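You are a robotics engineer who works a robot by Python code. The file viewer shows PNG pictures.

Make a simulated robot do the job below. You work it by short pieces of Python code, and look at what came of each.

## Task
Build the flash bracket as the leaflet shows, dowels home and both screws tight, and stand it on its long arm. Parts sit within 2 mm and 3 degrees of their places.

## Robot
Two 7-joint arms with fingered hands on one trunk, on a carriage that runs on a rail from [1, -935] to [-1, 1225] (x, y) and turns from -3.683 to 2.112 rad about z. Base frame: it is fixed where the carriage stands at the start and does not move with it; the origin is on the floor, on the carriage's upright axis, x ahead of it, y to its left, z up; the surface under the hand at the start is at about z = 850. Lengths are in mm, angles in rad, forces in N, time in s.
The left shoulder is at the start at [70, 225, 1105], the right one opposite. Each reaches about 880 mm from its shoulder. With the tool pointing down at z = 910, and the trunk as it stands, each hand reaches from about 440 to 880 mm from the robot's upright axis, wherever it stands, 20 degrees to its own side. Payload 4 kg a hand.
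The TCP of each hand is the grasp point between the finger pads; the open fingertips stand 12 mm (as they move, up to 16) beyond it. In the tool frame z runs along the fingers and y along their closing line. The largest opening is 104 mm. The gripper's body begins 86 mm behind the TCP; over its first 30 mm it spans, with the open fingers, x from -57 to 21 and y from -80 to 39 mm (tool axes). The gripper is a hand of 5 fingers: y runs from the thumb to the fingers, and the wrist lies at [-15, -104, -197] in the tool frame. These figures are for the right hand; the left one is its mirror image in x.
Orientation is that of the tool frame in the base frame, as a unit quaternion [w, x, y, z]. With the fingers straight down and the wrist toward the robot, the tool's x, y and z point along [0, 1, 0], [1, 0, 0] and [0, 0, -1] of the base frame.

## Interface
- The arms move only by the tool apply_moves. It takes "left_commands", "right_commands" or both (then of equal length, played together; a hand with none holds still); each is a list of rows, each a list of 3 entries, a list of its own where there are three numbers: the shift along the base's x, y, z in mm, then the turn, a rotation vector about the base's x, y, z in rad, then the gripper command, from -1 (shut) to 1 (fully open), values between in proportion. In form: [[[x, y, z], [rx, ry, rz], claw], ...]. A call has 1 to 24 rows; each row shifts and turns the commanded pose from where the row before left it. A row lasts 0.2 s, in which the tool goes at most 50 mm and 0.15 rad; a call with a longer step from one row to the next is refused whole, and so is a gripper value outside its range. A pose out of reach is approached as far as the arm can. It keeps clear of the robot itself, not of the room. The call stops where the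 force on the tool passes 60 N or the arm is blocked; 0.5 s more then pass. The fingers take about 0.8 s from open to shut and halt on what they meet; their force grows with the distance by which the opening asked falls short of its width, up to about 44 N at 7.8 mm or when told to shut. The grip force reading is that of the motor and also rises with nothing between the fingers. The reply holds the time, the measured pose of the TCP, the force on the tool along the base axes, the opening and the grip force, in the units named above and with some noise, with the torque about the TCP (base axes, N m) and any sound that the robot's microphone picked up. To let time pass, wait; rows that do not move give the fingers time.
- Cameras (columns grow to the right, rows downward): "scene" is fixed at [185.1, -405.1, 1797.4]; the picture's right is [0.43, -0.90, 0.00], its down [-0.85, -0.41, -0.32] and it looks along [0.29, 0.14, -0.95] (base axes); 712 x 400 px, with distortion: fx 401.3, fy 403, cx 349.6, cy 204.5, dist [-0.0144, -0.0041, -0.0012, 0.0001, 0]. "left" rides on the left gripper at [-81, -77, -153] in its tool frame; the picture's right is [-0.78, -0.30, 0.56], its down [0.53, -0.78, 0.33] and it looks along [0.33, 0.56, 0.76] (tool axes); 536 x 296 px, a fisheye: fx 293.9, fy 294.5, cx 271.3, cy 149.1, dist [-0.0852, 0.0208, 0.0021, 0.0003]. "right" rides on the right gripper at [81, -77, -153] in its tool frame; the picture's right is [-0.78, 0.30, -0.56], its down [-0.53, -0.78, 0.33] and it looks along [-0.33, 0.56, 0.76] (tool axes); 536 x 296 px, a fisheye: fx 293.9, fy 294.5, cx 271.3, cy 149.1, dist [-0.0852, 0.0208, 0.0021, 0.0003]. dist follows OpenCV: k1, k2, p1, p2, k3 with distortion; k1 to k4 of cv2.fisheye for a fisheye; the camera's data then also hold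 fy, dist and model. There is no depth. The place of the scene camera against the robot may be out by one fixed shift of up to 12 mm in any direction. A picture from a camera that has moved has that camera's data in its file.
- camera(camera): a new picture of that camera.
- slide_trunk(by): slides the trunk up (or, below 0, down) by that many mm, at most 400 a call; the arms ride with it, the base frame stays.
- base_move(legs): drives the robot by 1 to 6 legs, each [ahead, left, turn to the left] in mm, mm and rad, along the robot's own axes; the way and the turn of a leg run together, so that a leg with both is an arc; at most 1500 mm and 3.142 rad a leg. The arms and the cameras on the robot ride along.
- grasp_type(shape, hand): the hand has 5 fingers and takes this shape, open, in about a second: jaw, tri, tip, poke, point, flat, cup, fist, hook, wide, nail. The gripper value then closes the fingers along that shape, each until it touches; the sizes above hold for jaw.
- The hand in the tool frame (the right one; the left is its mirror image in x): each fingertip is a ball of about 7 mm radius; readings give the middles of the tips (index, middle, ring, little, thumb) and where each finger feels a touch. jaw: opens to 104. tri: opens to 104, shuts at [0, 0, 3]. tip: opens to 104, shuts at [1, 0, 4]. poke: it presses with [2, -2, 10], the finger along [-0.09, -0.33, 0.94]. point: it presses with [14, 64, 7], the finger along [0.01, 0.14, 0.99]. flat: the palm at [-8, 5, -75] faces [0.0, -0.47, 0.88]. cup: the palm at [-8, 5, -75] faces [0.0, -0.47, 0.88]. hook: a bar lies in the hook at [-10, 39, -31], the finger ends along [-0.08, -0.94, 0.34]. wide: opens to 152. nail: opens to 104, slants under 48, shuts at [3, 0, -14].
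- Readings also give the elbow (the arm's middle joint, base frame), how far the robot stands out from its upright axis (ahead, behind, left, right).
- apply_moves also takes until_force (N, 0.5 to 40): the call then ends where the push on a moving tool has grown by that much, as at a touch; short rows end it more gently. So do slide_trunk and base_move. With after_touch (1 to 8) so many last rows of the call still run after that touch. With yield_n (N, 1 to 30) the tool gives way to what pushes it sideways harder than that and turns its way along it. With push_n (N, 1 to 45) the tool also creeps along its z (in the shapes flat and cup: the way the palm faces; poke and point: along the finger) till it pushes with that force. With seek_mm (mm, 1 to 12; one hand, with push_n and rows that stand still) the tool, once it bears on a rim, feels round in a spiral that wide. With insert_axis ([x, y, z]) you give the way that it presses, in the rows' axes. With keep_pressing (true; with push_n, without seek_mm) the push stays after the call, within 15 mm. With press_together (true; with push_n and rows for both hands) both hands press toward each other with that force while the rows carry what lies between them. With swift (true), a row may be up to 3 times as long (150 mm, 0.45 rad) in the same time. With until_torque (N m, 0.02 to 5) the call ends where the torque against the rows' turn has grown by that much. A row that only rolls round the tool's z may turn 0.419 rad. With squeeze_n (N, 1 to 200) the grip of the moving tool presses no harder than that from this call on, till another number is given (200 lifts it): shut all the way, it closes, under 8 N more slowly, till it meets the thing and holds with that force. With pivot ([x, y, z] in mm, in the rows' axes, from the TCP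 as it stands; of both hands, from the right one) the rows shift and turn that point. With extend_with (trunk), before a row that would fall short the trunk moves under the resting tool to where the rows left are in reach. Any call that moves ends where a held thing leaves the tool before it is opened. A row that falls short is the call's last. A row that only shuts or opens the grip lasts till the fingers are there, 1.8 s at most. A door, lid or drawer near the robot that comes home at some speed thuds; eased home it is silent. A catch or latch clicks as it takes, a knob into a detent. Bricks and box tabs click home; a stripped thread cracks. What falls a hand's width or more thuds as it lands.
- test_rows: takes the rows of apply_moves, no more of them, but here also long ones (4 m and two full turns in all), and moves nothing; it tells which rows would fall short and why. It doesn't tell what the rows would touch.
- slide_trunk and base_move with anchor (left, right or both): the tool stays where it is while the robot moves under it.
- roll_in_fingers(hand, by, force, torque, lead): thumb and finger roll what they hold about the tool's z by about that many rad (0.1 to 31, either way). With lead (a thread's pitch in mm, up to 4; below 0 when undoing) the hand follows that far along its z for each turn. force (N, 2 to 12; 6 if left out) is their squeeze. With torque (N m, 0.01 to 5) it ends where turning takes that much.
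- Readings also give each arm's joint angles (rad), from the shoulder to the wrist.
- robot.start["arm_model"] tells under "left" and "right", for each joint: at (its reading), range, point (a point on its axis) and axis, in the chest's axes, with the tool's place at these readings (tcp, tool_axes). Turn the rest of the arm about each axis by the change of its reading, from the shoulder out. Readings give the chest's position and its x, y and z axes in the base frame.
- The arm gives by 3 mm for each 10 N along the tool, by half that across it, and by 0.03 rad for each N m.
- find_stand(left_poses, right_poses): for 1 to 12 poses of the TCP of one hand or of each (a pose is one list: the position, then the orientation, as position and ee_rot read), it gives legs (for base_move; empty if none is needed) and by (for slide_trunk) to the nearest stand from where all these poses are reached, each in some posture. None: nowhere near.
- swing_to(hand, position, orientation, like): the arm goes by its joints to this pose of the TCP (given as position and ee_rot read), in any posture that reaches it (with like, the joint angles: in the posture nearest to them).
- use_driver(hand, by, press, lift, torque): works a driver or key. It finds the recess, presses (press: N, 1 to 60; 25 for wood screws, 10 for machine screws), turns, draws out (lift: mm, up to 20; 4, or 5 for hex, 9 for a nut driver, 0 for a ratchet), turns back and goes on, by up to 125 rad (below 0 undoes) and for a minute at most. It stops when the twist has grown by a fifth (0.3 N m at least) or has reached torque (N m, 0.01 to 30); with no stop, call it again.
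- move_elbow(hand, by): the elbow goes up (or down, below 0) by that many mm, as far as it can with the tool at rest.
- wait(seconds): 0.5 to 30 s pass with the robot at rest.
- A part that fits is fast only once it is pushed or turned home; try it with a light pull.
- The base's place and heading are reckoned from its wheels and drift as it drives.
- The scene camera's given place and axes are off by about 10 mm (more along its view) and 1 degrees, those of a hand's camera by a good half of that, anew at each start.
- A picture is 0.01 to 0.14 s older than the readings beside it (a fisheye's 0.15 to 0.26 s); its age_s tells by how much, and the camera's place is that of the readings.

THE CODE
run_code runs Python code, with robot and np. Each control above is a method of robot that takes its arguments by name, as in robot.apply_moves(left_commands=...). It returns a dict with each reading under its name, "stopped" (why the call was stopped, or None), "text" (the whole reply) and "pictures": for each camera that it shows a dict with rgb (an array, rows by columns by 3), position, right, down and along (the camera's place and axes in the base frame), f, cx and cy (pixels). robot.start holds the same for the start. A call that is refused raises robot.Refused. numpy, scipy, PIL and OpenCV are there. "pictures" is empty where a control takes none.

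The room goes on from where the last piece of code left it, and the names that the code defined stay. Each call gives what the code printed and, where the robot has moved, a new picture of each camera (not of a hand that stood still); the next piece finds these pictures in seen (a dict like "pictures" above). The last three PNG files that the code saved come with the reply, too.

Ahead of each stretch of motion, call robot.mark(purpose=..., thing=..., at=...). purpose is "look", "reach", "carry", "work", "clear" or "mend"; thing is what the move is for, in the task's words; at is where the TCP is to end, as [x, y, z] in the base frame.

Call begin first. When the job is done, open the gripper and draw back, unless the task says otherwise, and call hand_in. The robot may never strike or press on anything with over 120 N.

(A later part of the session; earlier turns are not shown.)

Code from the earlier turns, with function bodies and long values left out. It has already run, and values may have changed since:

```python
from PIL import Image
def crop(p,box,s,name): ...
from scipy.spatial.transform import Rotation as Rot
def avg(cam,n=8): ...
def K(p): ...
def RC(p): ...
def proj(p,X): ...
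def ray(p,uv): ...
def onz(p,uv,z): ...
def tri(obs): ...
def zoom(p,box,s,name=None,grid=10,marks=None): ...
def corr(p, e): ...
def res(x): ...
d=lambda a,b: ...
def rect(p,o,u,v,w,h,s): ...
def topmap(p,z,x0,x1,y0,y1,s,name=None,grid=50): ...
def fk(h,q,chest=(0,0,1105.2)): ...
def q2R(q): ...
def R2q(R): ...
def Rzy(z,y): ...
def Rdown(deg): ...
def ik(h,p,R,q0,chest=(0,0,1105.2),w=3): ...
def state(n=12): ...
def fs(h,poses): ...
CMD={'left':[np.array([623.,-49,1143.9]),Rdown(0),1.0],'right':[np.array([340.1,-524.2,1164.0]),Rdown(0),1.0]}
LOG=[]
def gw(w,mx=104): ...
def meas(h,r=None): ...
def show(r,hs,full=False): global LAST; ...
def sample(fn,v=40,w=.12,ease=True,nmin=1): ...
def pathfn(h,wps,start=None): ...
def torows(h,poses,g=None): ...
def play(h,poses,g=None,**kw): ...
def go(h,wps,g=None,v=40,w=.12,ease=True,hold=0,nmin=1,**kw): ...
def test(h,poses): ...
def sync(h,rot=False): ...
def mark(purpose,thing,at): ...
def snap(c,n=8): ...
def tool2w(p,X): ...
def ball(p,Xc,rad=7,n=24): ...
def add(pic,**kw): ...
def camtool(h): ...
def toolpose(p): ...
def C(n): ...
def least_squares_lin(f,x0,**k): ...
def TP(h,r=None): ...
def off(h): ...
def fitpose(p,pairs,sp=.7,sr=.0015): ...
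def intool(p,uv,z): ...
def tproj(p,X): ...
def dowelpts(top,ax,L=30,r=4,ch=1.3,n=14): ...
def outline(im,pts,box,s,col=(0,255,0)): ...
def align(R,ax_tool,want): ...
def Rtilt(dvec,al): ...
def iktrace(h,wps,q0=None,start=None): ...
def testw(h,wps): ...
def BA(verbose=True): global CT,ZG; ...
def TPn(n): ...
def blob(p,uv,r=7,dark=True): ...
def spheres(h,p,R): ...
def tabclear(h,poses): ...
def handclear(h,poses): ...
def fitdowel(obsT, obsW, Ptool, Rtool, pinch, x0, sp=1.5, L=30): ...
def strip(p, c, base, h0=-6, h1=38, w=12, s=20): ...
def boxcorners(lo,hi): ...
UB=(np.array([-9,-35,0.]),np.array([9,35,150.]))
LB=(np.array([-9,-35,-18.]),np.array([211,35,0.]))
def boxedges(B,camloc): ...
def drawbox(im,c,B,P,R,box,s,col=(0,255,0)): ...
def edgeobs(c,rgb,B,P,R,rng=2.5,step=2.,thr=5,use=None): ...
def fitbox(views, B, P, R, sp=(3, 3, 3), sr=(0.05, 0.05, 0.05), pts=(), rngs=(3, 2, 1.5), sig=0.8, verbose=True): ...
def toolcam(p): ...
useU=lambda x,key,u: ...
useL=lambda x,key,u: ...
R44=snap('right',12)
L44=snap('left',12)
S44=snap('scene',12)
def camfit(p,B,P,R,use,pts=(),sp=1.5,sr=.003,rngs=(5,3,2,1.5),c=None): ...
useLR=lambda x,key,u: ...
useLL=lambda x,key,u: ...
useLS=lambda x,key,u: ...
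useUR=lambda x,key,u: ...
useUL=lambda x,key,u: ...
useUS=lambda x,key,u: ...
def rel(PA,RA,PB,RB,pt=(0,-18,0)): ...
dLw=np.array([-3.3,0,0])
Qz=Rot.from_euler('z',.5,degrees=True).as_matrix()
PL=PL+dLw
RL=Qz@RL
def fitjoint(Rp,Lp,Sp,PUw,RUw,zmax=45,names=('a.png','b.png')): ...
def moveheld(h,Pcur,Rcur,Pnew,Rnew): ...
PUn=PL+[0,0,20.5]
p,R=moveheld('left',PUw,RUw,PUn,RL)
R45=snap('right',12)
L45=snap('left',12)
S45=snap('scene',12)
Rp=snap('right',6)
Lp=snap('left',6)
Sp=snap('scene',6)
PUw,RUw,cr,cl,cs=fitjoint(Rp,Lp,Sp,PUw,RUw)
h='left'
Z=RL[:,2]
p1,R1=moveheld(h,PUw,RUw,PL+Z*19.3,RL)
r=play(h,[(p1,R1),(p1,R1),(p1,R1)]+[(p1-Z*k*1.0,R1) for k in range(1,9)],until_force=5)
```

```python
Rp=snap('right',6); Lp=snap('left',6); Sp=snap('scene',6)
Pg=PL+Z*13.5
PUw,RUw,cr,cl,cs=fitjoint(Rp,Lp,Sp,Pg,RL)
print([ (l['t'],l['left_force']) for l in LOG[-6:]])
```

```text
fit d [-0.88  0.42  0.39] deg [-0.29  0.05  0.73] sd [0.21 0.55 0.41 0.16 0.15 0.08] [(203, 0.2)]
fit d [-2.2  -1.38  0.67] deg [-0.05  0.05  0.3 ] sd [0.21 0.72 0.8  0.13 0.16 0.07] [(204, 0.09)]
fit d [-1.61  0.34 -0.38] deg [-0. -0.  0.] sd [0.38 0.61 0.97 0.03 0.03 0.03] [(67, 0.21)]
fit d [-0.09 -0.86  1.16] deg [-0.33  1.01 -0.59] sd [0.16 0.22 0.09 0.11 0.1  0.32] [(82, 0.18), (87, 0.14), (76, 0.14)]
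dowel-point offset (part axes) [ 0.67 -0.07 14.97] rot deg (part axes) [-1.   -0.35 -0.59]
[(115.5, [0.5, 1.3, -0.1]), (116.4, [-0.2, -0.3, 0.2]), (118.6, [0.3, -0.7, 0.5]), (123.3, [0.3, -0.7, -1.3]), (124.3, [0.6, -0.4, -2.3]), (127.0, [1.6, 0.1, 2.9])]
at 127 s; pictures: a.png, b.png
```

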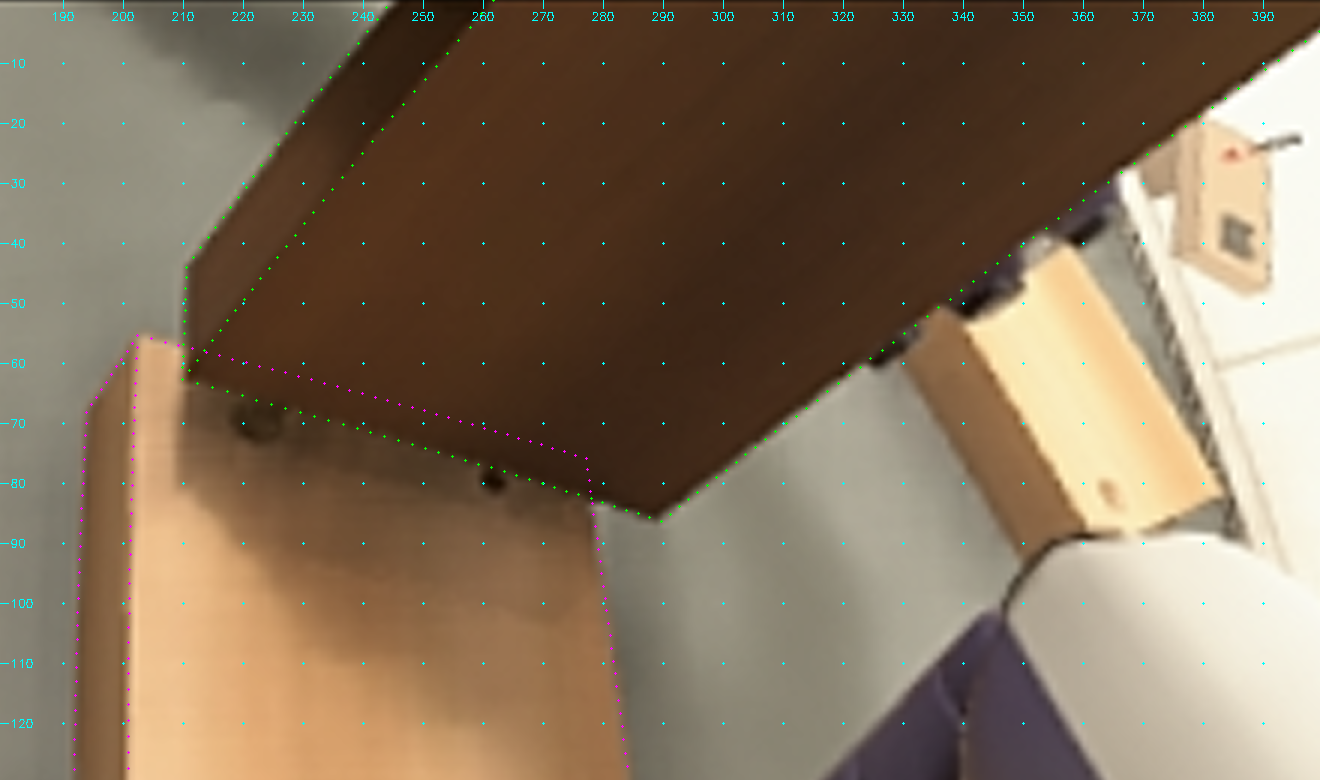

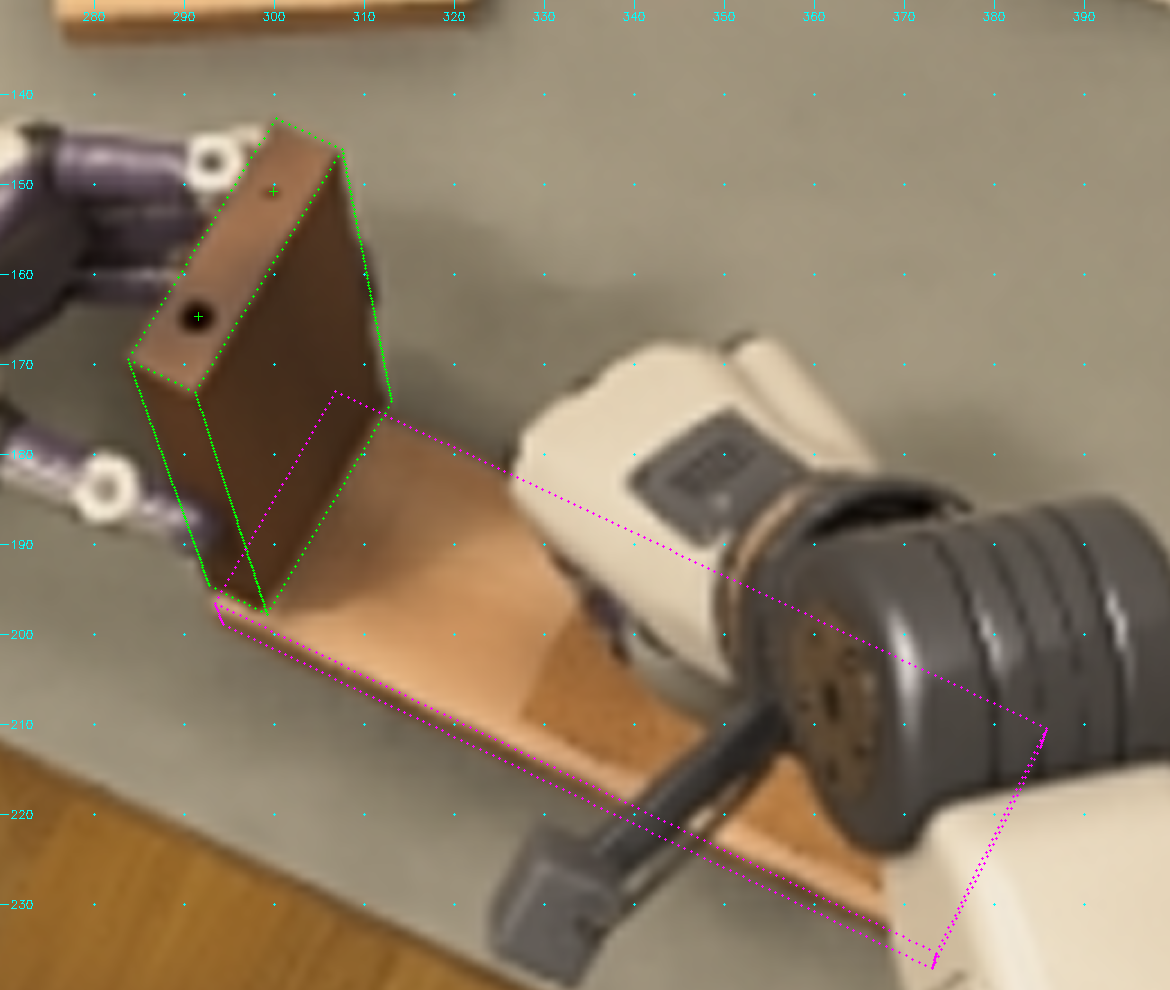

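```python
h='left'
p0,R0=CMD[h][:2]
piv=PUw+RUw@np.array([0,-18,0.])
poses=[]
for k in range(1,17):
    s=min(1,k/4)
    Q=Rot.from_rotvec(RL@np.radians([0.8,0.2,0.45])*s).as_matrix()
    poses.append((piv+Q@(p0-piv)-Z*1.35*k,Q@R0))
mark('work','upright pressed home on the dowel',poses[-1][0]+Z*5)
r=play(h,poses,until_force=30)
Rp=snap('right',6); Lp=snap('left',6); Sp=snap('scene',6)
dz=meas('left')[0][2]-949.1; print(dz)
PUw,RUw,cr,cl,cs=fitjoint(Rp,Lp,Sp,PL+Z*max(0,15+dz),RL)
```

```text
t 130.6 stopped: None ["left joints allow a turn about the tool's z of: [6.283, -3.142]"]
  left [ 446.  -155.3  937. ] d [-0.6 -0.6 11.3] drot [-0.45 -0.79 -0.37] F [2.7, -1.6, 17.7] T [-0.03, -0.28, 0.09] w 50.0 gf 44.0
    q [0.607, 0.414, -1.18, 2.021, -0.321, -0.41, 2.567] elb [258.1, 344.9, 847.8] {'left_fingertips': [[-8.7, 40.6, 3.8], [10.7, 39.3, 3.9], [27.2, 38.9, -0.1], [43.5, 34.2, -12.1], [-8.8, -37.6, 3.0]], 'left_touch': [[-8.7, 35.7, 4.3], [10.9, 34.3, 3.4], [27.0, 33.8, -0.2], None, [-7.7, -34.1, 2.9]]}
-12.100000000000023
fit d [-1.23  0.57  1.06] deg [-0.26  0.01  0.63] sd [0.22 0.64 0.44 0.16 0.14 0.08] [(199, 0.15)]
fit d [-2.15 -1.4   0.4 ] deg [-0.1   0.03  0.43] sd [0.24 0.81 0.79 0.14 0.16 0.07] [(210, 0.1)]
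fit d [-1.66  0.43 -0.39] deg [-0. -0.  0.] sd [0.38 0.62 0.97 0.03 0.03 0.03] [(73, 0.21)]
fit d [-0.12 -0.71  5.79] deg [ 0.02  0.34 -0.79] sd [0.16 0.21 0.08 0.11 0.1  0.32] [(81, 0.15), (99, 0.19), (74, 0.13)]
dowel-point offset (part axes) [ 0.47 -0.11  8.8 ] rot deg (part axes) [-0.34  0.01 -0.79]
at 131 s; pictures: scene, left, a.png, b.png
```

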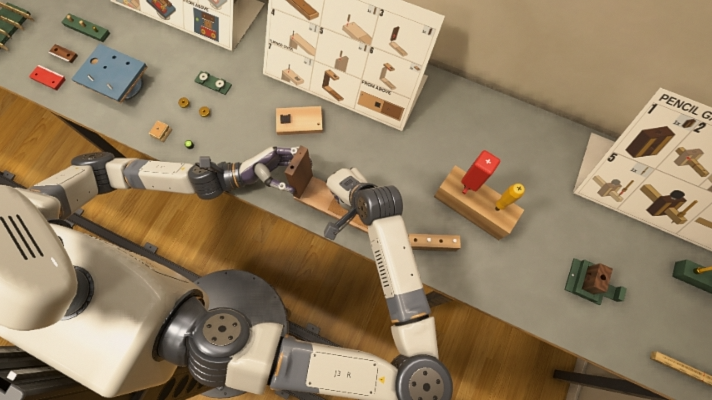

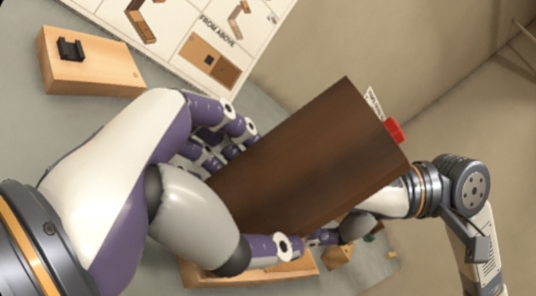

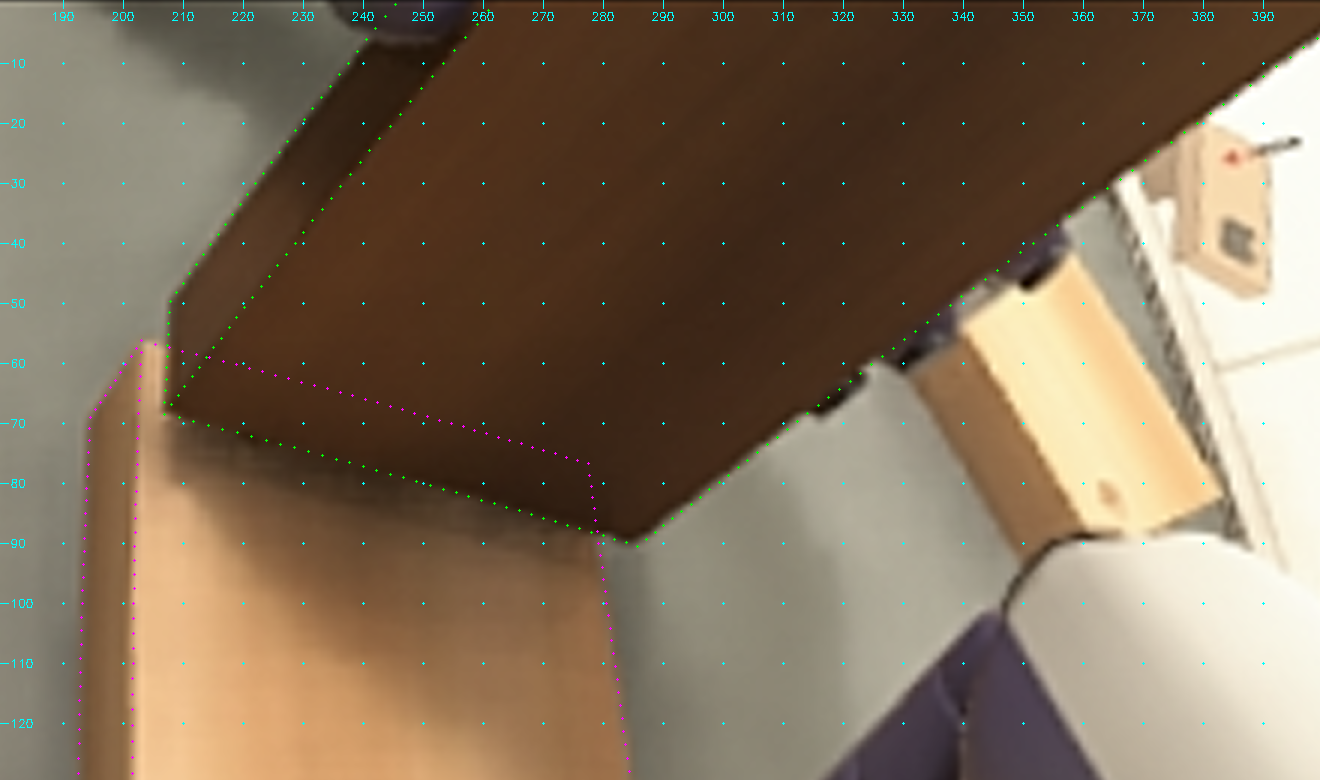

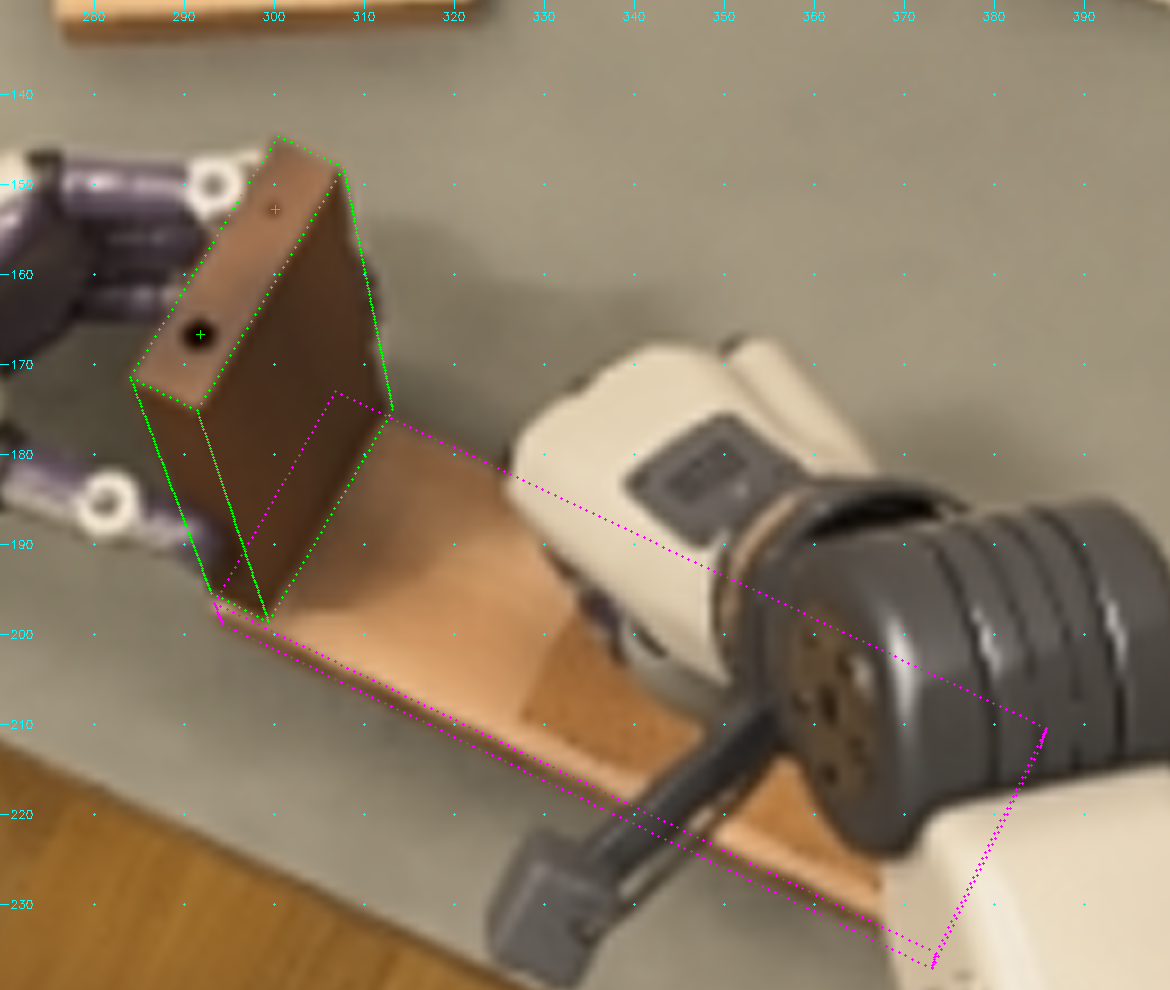

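```python
h='right'
top=np.array([428.8,-159.3,1025.6])
for tilt in (0,10,19):
  for az in (62,45):
    R=Rdown(az)@Rot.from_rotvec([-np.radians(tilt),0,0]).as_matrix()
    f=R@np.array([-0.09,-0.33,0.94])
    p=top+[0,0,7+8]-R@np.array([2.2,0,3.4])
    wps=[((450,-255,1000),None),((440,-200,1052),R),(p,R),(p-[0,0,28],R)]
    print(tilt,az,f.round(2),p.round(1),'wrist',(p+R@np.array([-15,-104,-197.])).round(0))
    wps=[(np.array(a,float),b if b is not None else CMD[h][1]) for a,b in wps]
    iktrace(h,wps); testw(h,wps)
    print('hand clear',handclear(h,sample(pathfn(h,wps))))
```

```text
0 62 [-0.08 -0.33 -0.94] [ 430.7 -160.3 1044. ] wrist [ 395. -259. 1241.]
[ 450. -255. 1000.] q [ 1.21  1.26 -0.84  2.04  1.84 -1.34 -0.31] err 0.0 elb [ 186. -544. 1075.] wr [ 414. -354. 1197.]
[ 440. -200. 1052.] q [ 1.37  1.09 -0.84  2.07  1.82 -1.45 -0.07] err 0.0 elb [ 239. -520. 1085.] wr [ 404. -299. 1249.]
[ 431. -160. 1044.] q [ 1.39  1.01 -0.88  2.13  1.75 -1.43  0.06] err 0.0 elb [ 263. -505. 1083.] wr [ 395. -260. 1241.]
[ 431. -160. 1016.] q [ 1.33  1.04 -0.9   2.17  1.71 -1.37  0.04] err 0.0 elb [ 253. -510. 1072.] wr [ 395. -260. 1213.]
every row is in reach
right fingertips at the last pose, as now bent (base frame): [[430.0, -159.0, 1012.0], [438.0, -168.0, 1062.0], [451.0, -178.0, 1070.0], [460.0, -186.0, 1076.0], [425.0, -160.0, 1056.0]]
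hand clear 61
0 45 [-0.17 -0.3  -0.94] [ 430.4 -160.9 1044. ] wrist [ 367. -245. 1241.]
[ 450. -255. 1000.] q [ 1.21  1.26 -0.84  2.04  1.84 -1.34 -0.31] err 0.0 elb [ 186. -544. 1075.] wr [ 414. -354. 1197.]
[ 440. -200. 1052.] q [ 1.4   1.11 -0.86  2.17  1.66 -1.45  0.28] err 0.0 elb [ 234. -523. 1091.] wr [ 377. -284. 1249.]
[ 430. -161. 1044.] q [ 1.42  1.02 -0.9   2.23  1.59 -1.46  0.41] err 0.0 elb [ 261. -507. 1089.] wr [ 367. -245. 1241.]
[ 430. -161. 1016.] q [ 1.36  1.05 -0.92  2.27  1.53 -1.4   0.41] err 0.0 elb [ 251. -512. 1078.] wr [ 367. -245. 1213.]
every row is in reach
right fingertips at the last pose, as now bent (base frame): [[430.0, -159.0, 1012.0], [435.0, -170.0, 1062.0], [444.0, -184.0, 1070.0], [451.0, -193.0, 1076.0], [425.0, -159.0, 1056.0]]
hand clear 61
10 62 [ 0.   -0.19 -0.98] [ 430.5 -160.9 1043.9] wrist [ 380. -289. 1220.]
[ 450. -255. 1000.] q [ 1.21  1.26 -0.84  2.04  1.84 -1.34 -0.31] err 0.0 elb [ 186. -544. 1075.] wr [ 414. -354. 1197.]
[ 440. -200. 1052.] q [ 1.26  1.22 -0.78  2.12  1.88 -1.24 -0.16] err 0.0 elb [ 199. -539. 1078.] wr [ 389. -328. 1228.]
[ 430. -161. 1044.] q [ 1.28  1.14 -0.82  2.2   1.79 -1.21 -0.02] err 0.0 elb [ 223. -528. 1074.] wr [ 379. -289. 1220.]
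[ 430. -161. 1016.] q [ 1.21  1.17 -0.84  2.23  1.74 -1.15 -0.05] err 0.0 elb [ 212. -532. 1066.] wr [ 379. -289. 1192.]
every row is in reach
right fingertips at the last pose, as now bent (base frame): [[430.0, -159.0, 1012.0], [434.0, -176.0, 1061.0], [446.0, -187.0, 1068.0], [455.0, -196.0, 1073.0], [422.0, -167.0, 1055.0]]
hand clear 61
10 45 [-0.05 -0.18 -0.98] [ 429.9 -161.3 1043.9] wrist [ 344. -268. 1220.]
[ 450. -255. 1000.] q [ 1.21  1.26 -0.84  2.04  1.84 -1.34 -0.31] err 0.0 elb [ 186. -544. 1075.] wr [ 414. -354. 1197.]
[ 440. -200. 1052.] q [ 1.29  1.25 -0.8   2.25  1.65 -1.22  0.24] err 0.0 elb [ 190. -543. 1085.] wr [ 354. -308. 1228.]
[ 430. -161. 1044.] q [ 1.32  1.15 -0.83  2.32  1.54 -1.24  0.39] err 0.0 elb [ 220. -530. 1080.] wr [ 344. -269. 1220.]
[ 430. -161. 1016.] q [ 1.25  1.18 -0.86  2.36  1.48 -1.18  0.39] err 0.0 elb [ 209. -534. 1072.] wr [ 344. -269. 1192.]
every row is in reach
right fingertips at the last pose, as now bent (base frame): [[430.0, -159.0, 1012.0], [429.0, -176.0, 1061.0], [437.0, -191.0, 1068.0], [443.0, -201.0, 1073.0], [420.0, -164.0, 1055.0]]
hand clear 61
19 62 [ 0.08 -0.05 -1.  ] [ 430.2 -161.3 1043.8] wrist [ 367. -312. 1196.]
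[ 450. -255. 1000.] q [ 1.21  1.26 -0.84  2.04  1.84 -1.34 -0.31] err 0.0 elb [ 186. -544. 1075.] wr [ 414. -354. 1197.]
[ 440. -200. 1052.] q [ 1.15  1.34 -0.75  2.16  1.98 -1.01 -0.29] err 0.0 elb [ 160. -552. 1080.] wr [ 377. -351. 1204.]
[ 430. -161. 1044.] q [ 1.17  1.26 -0.79  2.24  1.85 -0.99 -0.13] err 0.0 elb [ 184. -544. 1073.] wr [ 367. -312. 1196.]
[ 430. -161. 1016.] q [ 1.11  1.29 -0.82  2.27  1.81 -0.91 -0.16] err 0.0 elb [ 173. -548. 1069.] wr [ 367. -312. 1168.]
every row is in reach
right fingertips at the last pose, as now bent (base frame): [[430.0, -159.0, 1012.0], [430.0, -182.0, 1058.0], [442.0, -195.0, 1064.0], [451.0, -204.0, 1069.0], [418.0, -173.0, 1053.0]]
hand clear 61
19 45 [ 0.06 -0.07 -1.  ] [ 429.6 -161.6 1043.8] wrist [ 325. -287. 1196.]
[ 450. -255. 1000.] q [ 1.21  1.26 -0.84  2.04  1.84 -1.34 -0.31] err 0.0 elb [ 186. -544. 1075.] wr [ 414. -354. 1197.]
[ 440. -200. 1052.] q [ 1.19  1.39 -0.78  2.32  1.65 -0.95  0.18] err 0.0 elb [ 145. -557. 1091.] wr [ 335. -326. 1205.]
[ 430. -162. 1044.] q [ 1.22  1.29 -0.81  2.4   1.5  -1.    0.37] err 0.0 elb [ 177. -547. 1080.] wr [ 325. -287. 1196.]
[ 430. -162. 1016.] q [ 1.14  1.32 -0.84  2.42  1.42 -0.92  0.37] err 0.0 elb [ 166. -550. 1076.] wr [ 325. -287. 1168.]
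every row is in reach
right fingertips at the last pose, as now bent (base frame): [[430.0, -159.0, 1012.0], [424.0, -181.0, 1058.0], [431.0, -197.0, 1064.0], [437.0, -208.0, 1069.0], [415.0, -169.0, 1053.0]]
hand clear 61
at 131 s; pictures: scene
```

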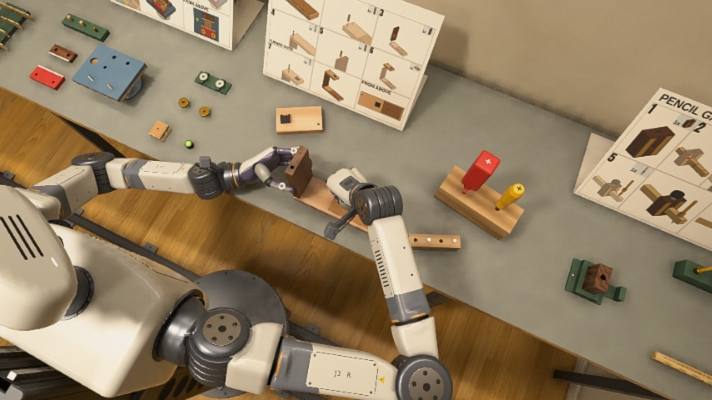

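```python
h='right'
Rpk=Rdown(55)@Rot.from_rotvec([-np.radians(15),0,0]).as_matrix()
ppk=top+[0,0,7+6]-Rpk@np.array([2.2,0,3.4])-[.5,.3,0]
mark('reach','top of the upright',ppk)
r=go(h,[((450,-255,985),None),((441,-205,1050),Rpk),(ppk,Rpk)],v=42)
Rp=snap('right',5); Lp=snap('left',5); Sp=snap('scene',5)
P,R=TP('right'); print(P+R@np.array([2.2,0,3.4]))
Image.fromarray(np.hstack([Rp['rgb'],Lp['rgb']])).resize((1608,444)).save('c.png')
```

```text
t 133.3 stopped: None ["right joints allow a turn about the tool's z of: [3.142, -3.316]"]
  right [ 430.4 -161.5 1040.6] d [ 0.8  0.1 -1.3] drot [ 0.26 -0.16 -0.11] F [0.0, -0.3, -0.9] T [-0.04, -0.01, 0.01] w 0.2 gf 0.0
    q [1.244, 1.232, -0.826, 2.283, 1.698, -1.059, 0.101] elb [195.2, -542.5, 1076.7] {'right_fingertips': [[2.2, -0.1, 3.4], [-8.7, -3.6, -47.0], [-25.0, -7.7, -55.1], [-36.5, -8.5, -61.1], [5.5, -3.4, -41.0]]}
[ 428.736 -159.324 1036.868]
at 133 s; pictures: scene, right, c.png
```

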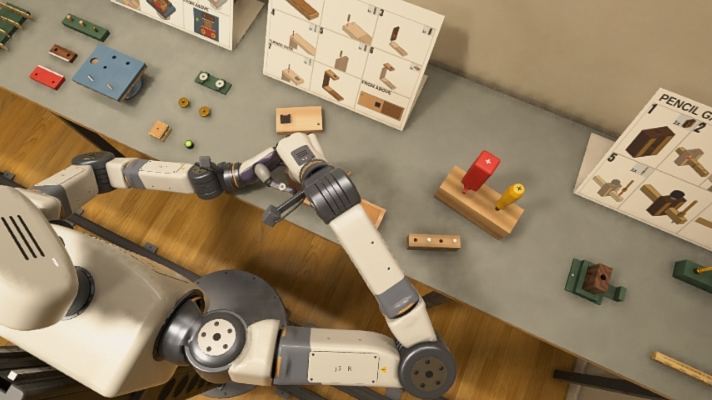

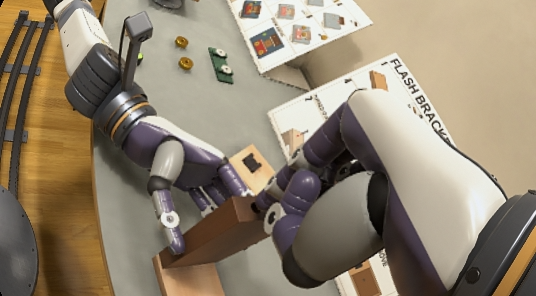

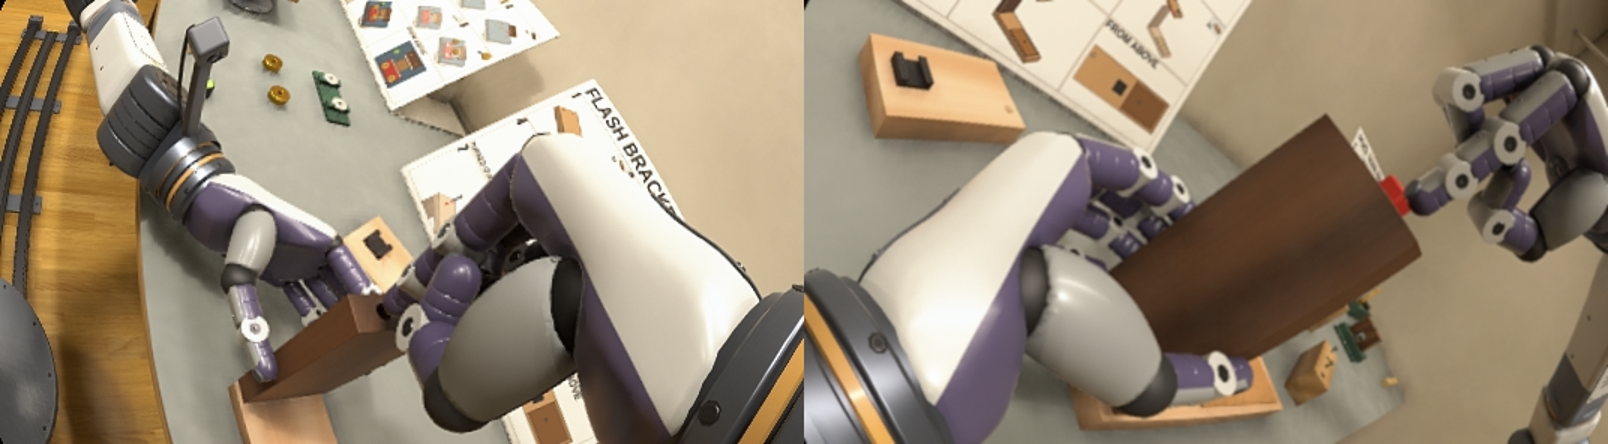

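```python
def play2(pl,pr,gl=None,gr=None,**kw):
    n=max(len(pl),len(pr)); pl=list(pl)+[pl[-1]]*(n-len(pl)); pr=list(pr)+[pr[-1]]*(n-len(pr))
    rl=torows('left',pl,gl); rr=torows('right',pr,gr); nc=int(np.ceil(n/24)); sz=int(np.ceil(n/nc))
    for i in range(0,n,sz):
        r=robot.apply_moves(left_commands=rl[i:i+sz],right_commands=rr[i:i+sz],**kw); j=min(i+sz,n)-1
        CMD['left']=[np.array(pl[j][0]),pl[j][1],rl[j][2]]; CMD['right']=[np.array(pr[j][0]),pr[j][1],rr[j][2]]
        show(r,['left','right'])
        if r['stopped']: break
    return r
p0,R0=CMD['left'][:2]; piv=np.array([428.7,-159.3,875])
pl=[]
for k in range(1,7):
    Q=Rot.from_rotvec(RL@np.radians([0.0,0.0,0.6])*k/6).as_matrix(); pl.append((piv+Q@(p0-piv)+Z*k*.5,Q@R0))
pr=[(ppk-Z*1.6*k,Rpk) for k in range(1,19)]
mark('work','upright pressed home on the dowel',ppk-Z*15)
r=play2(pl,pr,until_force=36)
P,R=TP('right'); print(P+R@np.array([2.2,0,3.4]))
Rp=snap('right',5); Lp=snap('left',5); Sp=snap('scene',5)
zoom(Rp,(130,180,290,296),7,'a.png'); zoom(Lp,(160,200,340,296),7,'b.png')
```

```text
t 137.4 stopped: None ["left joints allow a turn about the tool's z of: [6.283, -3.142]", "right joints allow a turn about the tool's z of: [2.443, -3.316]"]
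  left [ 445.5 -154.8  931.1] d [-1.  -0.3  2.4] drot [-0.21  0.01 -0.63] F [4.1, -1.9, 2.3] T [-0.05, 0.07, -0.06] w 50.0 gf 44.5
    q [0.604, 0.415, -1.183, 2.023, -0.314, -0.422, 2.566] elb [257.9, 343.5, 844.3] {'left_fingertips': [[-8.1, 39.8, 4.0], [10.1, 39.7, 4.0], [26.8, 40.2, 0.0], [43.5, 34.2, -12.1], [-2.1, -37.7, 3.6]], 'left_touch': [[-7.6, 36.1, 4.3], [9.5, 36.1, 4.4], [27.2, 34.1, 0.0], None, [-2.0, -33.7, 4.0]]}
  right [ 430.3 -161.7 1028.3] d [ 0.7 -0.1 15.2] drot [ 1.45 -1.01 -0.18] F [-2.0, -1.0, 29.0] T [0.25, 0.01, 0.0] w 0.2 gf 0.0
    q [1.19, 1.262, -0.831, 2.302, 1.676, -0.99, 0.079] elb [182.1, -546.0, 1071.0] {'right_fingertips': [[1.7, 1.2, 3.6], [-8.7, -3.6, -47.0], [-25.0, -7.7, -55.1], [-36.5, -8.5, -61.1], [5.5, -3.4, -41.0]], 'right_touch': [[5.3, 5.2, 11.1], None, None, None, None]}
[ 428.986 -160.841 1024.009]
at 137 s; pictures: scene, right, left, a.png, b.png
```

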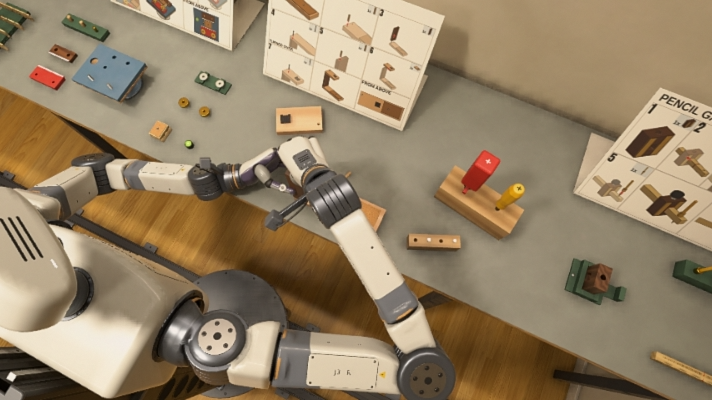

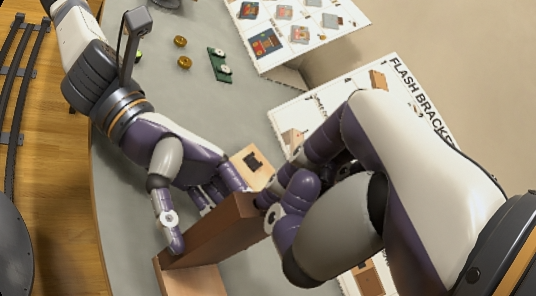

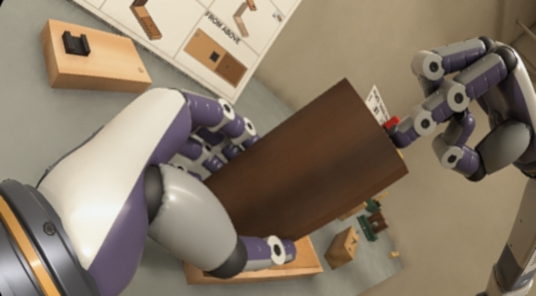

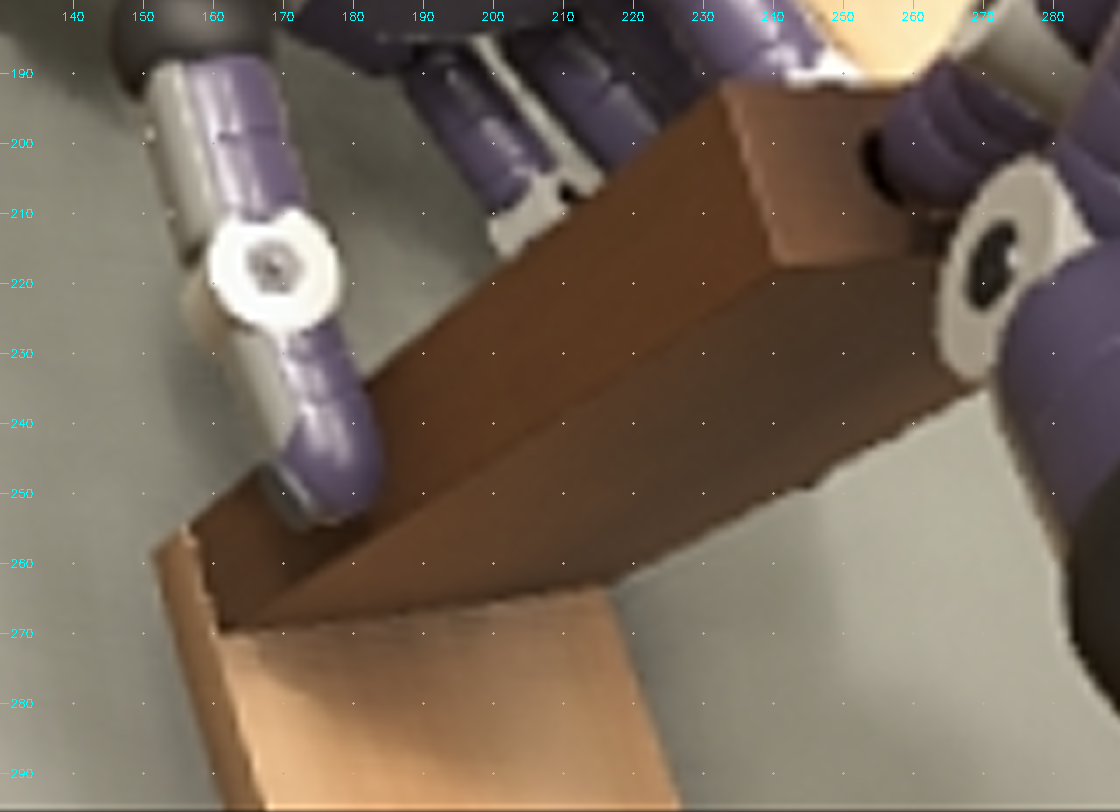

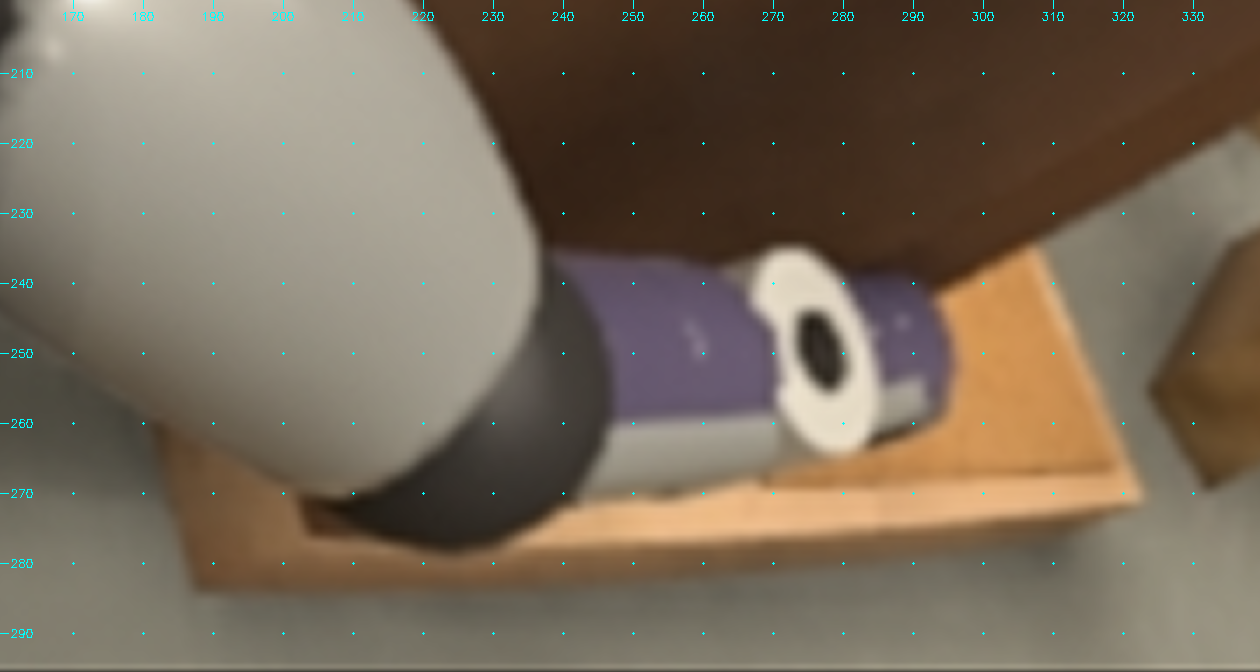

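```python
z0=[TP('right')[0][2] for _ in range(1)]
LpA=Lp; RpA=Rp
p0=CMD['right'][0].copy()
r=play('right',[(p0-Z*1.3*k,Rpk) for k in range(1,6)],until_force=12)
P,R=TP('right'); print(P+R@np.array([2.2,0,3.4]), r['left_position'],r['left_force'])
Rp=snap('right',8); Lp=snap('left',8); Sp=snap('scene',5)
a=zoom(RpA,(140,240,230,296),7); b=zoom(Rp,(140,240,230,296),7); Image.fromarray(np.hstack([a,b])).save('a.png')
a=zoom(LpA,(175,250,265,296),7); b=zoom(Lp,(175,250,265,296),7); Image.fromarray(np.hstack([a,b])).save('b.png')
```

```text
t 138.6 stopped: None ["right joints allow a turn about the tool's z of: [0.698, -3.316]"]
  right [ 431.2 -159.7 1025.5] d [ 1.6  1.9 18.9] drot [ 1.46 -1.37 -0.22] F [-2.6, -0.7, 40.6] T [0.29, 0.03, 0.02] w 0.2 gf 0.1
    q [1.18, 1.267, -0.831, 2.306, 1.669, -0.977, 0.077] elb [183.1, -543.0, 1072.5] {'right_fingertips': [[2.3, -0.8, 2.6], [-8.7, -3.6, -47.0], [-25.0, -7.7, -55.1], [-36.5, -8.5, -61.1], [5.5, -3.4, -41.0]], 'right_touch': [[5.1, 4.1, 10.0], None, None, None, None]}
[ 428.77  -160.706 1023.617] [445.2, -154.2, 929.3] [3.4, -1.9, 0.6]
at 139 s; pictures: scene, a.png, b.png
```

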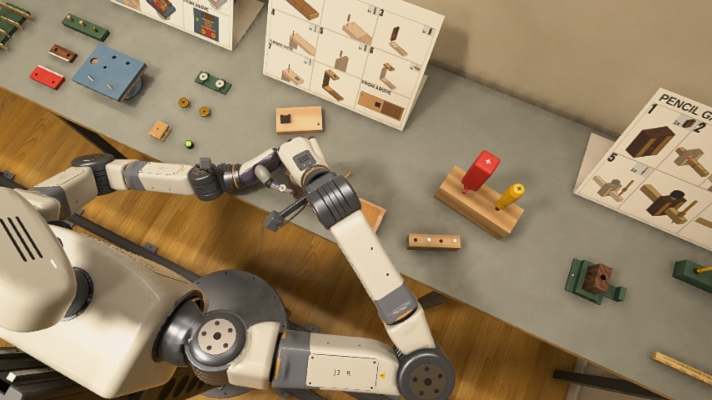

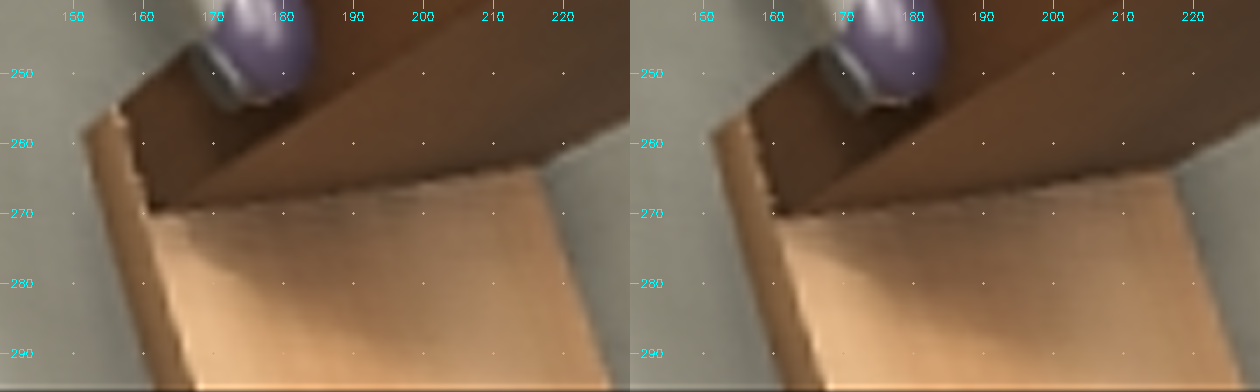

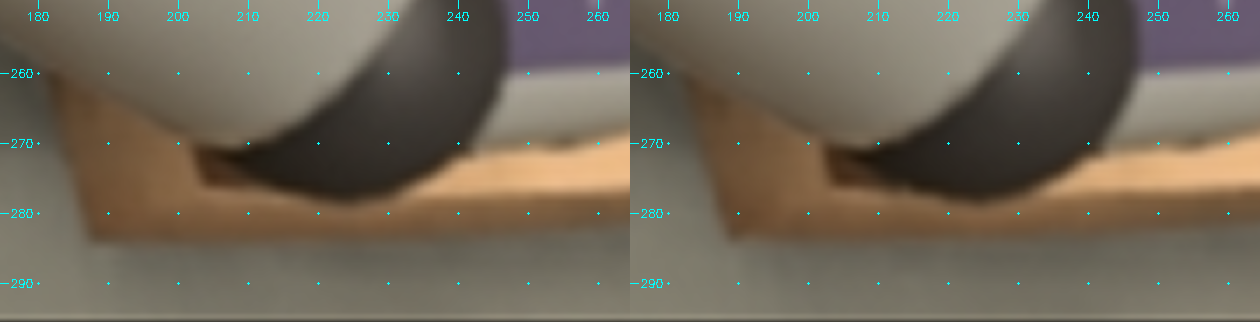

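```python
PLn=PL+[-1.5,.3,0]
useLR2=lambda x,key,u: not (key[0]==1 and x[0]<0) and not (x[0]<12 and x[1]>0)
useUR2=lambda x,key,u: u[0]<262 and not(163<u[0]<186 and 232<u[1]<257) 
def jointfit(views,PLa,RLa,BU=UB,verbose=True):
    # views: (pic,useL,useU): each camera is first fitted to the long arm
    cs_=[camfit(p,LB,PLa,RLa,uL,sp=1.0 if p['cam']=='scene' else 1.5,sr=.0005 if p['cam']=='scene' else .003,rngs=(1.5,1.2) if p['cam']=='scene' else (4,2,1.5)) for p,uL,uU in views]
    P,R=fitbox([(c,v[0]['rgb'],v[2]) for c,v in zip(cs_,views)],BU,PLa.copy(),RLa.copy(),rngs=(3,2,1.5))
    rel(P,R,PLa,RLa); return P,R,cs_
P_,R_,cs_=jointfit([(Rp,useLR2,useUR2),(Lp,useLL,useUL)],PLn,RL)
box=(130,180,290,296); im=zoom(Rp,box,7); drawbox(im,cs_[0],UB,P_,R_,box,7); drawbox(im,cs_[0],LB,PLn,RL,box,7,(255,0,255)); Image.fromarray(im).save('a.png')
box=(160,60,420,296); im=zoom(Lp,box,4); drawbox(im,cs_[1],UB,P_,R_,box,4); drawbox(im,cs_[1],LB,PLn,RL,box,4,(255,0,255)); Image.fromarray(im).save('b.png')
```

```text
fit d [-1.09 -1.1   0.55] deg [-0.02 -0.02  0.03] sd [0.45 0.46 0.97 0.17 0.17 0.17] [(60, 0.13)]
fit d [ 0.45 -0.65  0.86] deg [-0.11  0.07  0.43] sd [0.27 1.06 0.8  0.14 0.17 0.08] [(150, 0.16)]
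fit d [-0.33 -0.21  1.01] deg [-0.05 -0.04 -0.04] sd [0.25 0.12 0.09 0.08 0.11 0.16] [(185, 0.15), (99, 0.27)]
dowel-point offset (part axes) [ 0.2  -0.33  1.  ] rot deg (part axes) [ 0.04 -0.05 -0.04]
at 139 s; pictures: a.png, b.png
```

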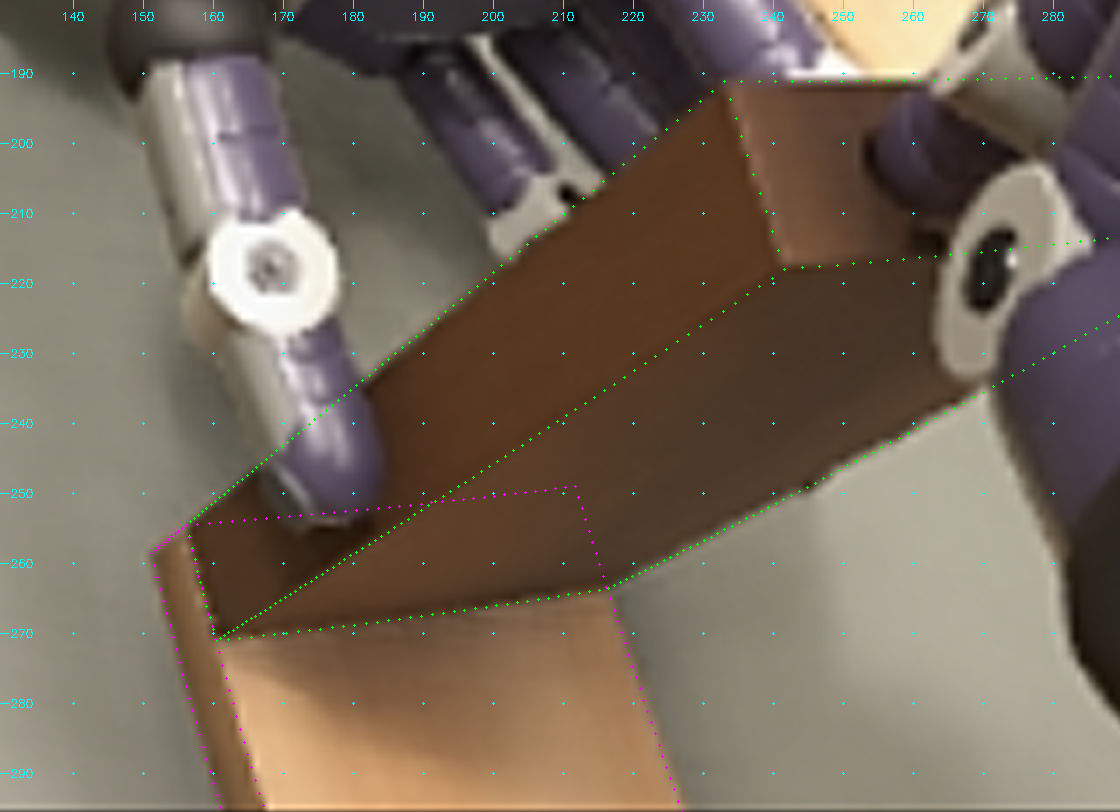

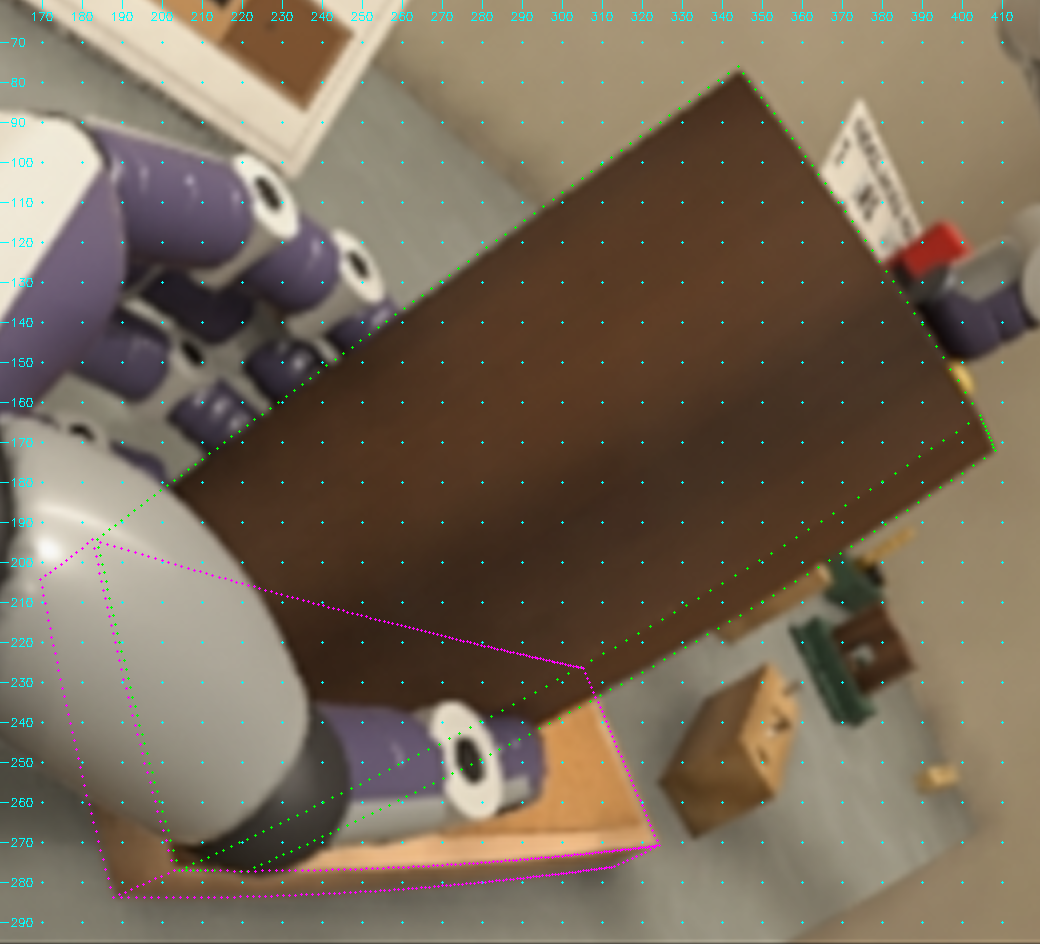

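```python
LpB=Lp; RpB=Rp
p0,R0=CMD['left'][:2]
r=play('left',[(p0-Z*2.0*k,R0) for k in range(1,6)],until_force=14)
print(r['right_force'],r['right_position'])
Rp=snap('right',8); Lp=snap('left',8)
a=zoom(RpB,(140,240,230,296),7); b=zoom(Rp,(140,240,230,296),7); Image.fromarray(np.hstack([a,b])).save('a.png')
a=zoom(LpB,(175,250,265,296),7); b=zoom(Lp,(175,250,265,296),7); Image.fromarray(np.hstack([a,b])).save('b.png')
P_,R_,cs_=jointfit([(Rp,useLR2,useUR2),(Lp,useLL,useUL)],PLn,RL)
```

```text
t 140.1 stopped: None ["left joints allow a turn about the tool's z of: [6.283, -3.142]"]
  left [ 445.1 -154.4  926.7] d [-1.4  0.1  8. ] drot [-0.51 -1.19 -0.56] F [6.6, -1.8, 12.5] T [-0.06, -0.34, -0.02] w 50.3 gf 44.3
    q [0.572, 0.407, -1.164, 2.005, -0.347, -0.389, 2.559] elb [250.3, 344.1, 839.0] {'left_fingertips': [[-6.4, 40.5, 3.7], [10.1, 39.7, 4.0], [26.8, 40.2, 0.0], [43.5, 34.2, -12.1], [-4.9, -37.6, 2.9]], 'left_touch': [[-7.1, 37.1, 4.3], [8.5, 36.4, 4.7], [26.0, 34.4, -0.3], None, [-5.0, -32.5, 2.8]]}
[-1.8, -2.0, 39.6] [428.0, -160.3, 1027.5]
fit d [-0.62 -1.08  0.22] deg [-0.02 -0.    0.03] sd [0.47 0.44 0.98 0.17 0.17 0.17] [(58, 0.14)]
fit d [-0.02 -0.7   1.32] deg [-0.18  0.07  0.48] sd [0.28 1.05 0.79 0.14 0.17 0.08] [(157, 0.16)]
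fit d [-0.22  0.12  0.03] deg [-0.23 -0.2   0.13] sd [0.28 0.13 0.09 0.09 0.13 0.16] [(180, 0.16), (85, 0.11)]
dowel-point offset (part axes) [-0.08 -0.22 -0.03] rot deg (part axes) [ 0.21 -0.23  0.13]
at 140 s; pictures: scene, a.png, b.png
```

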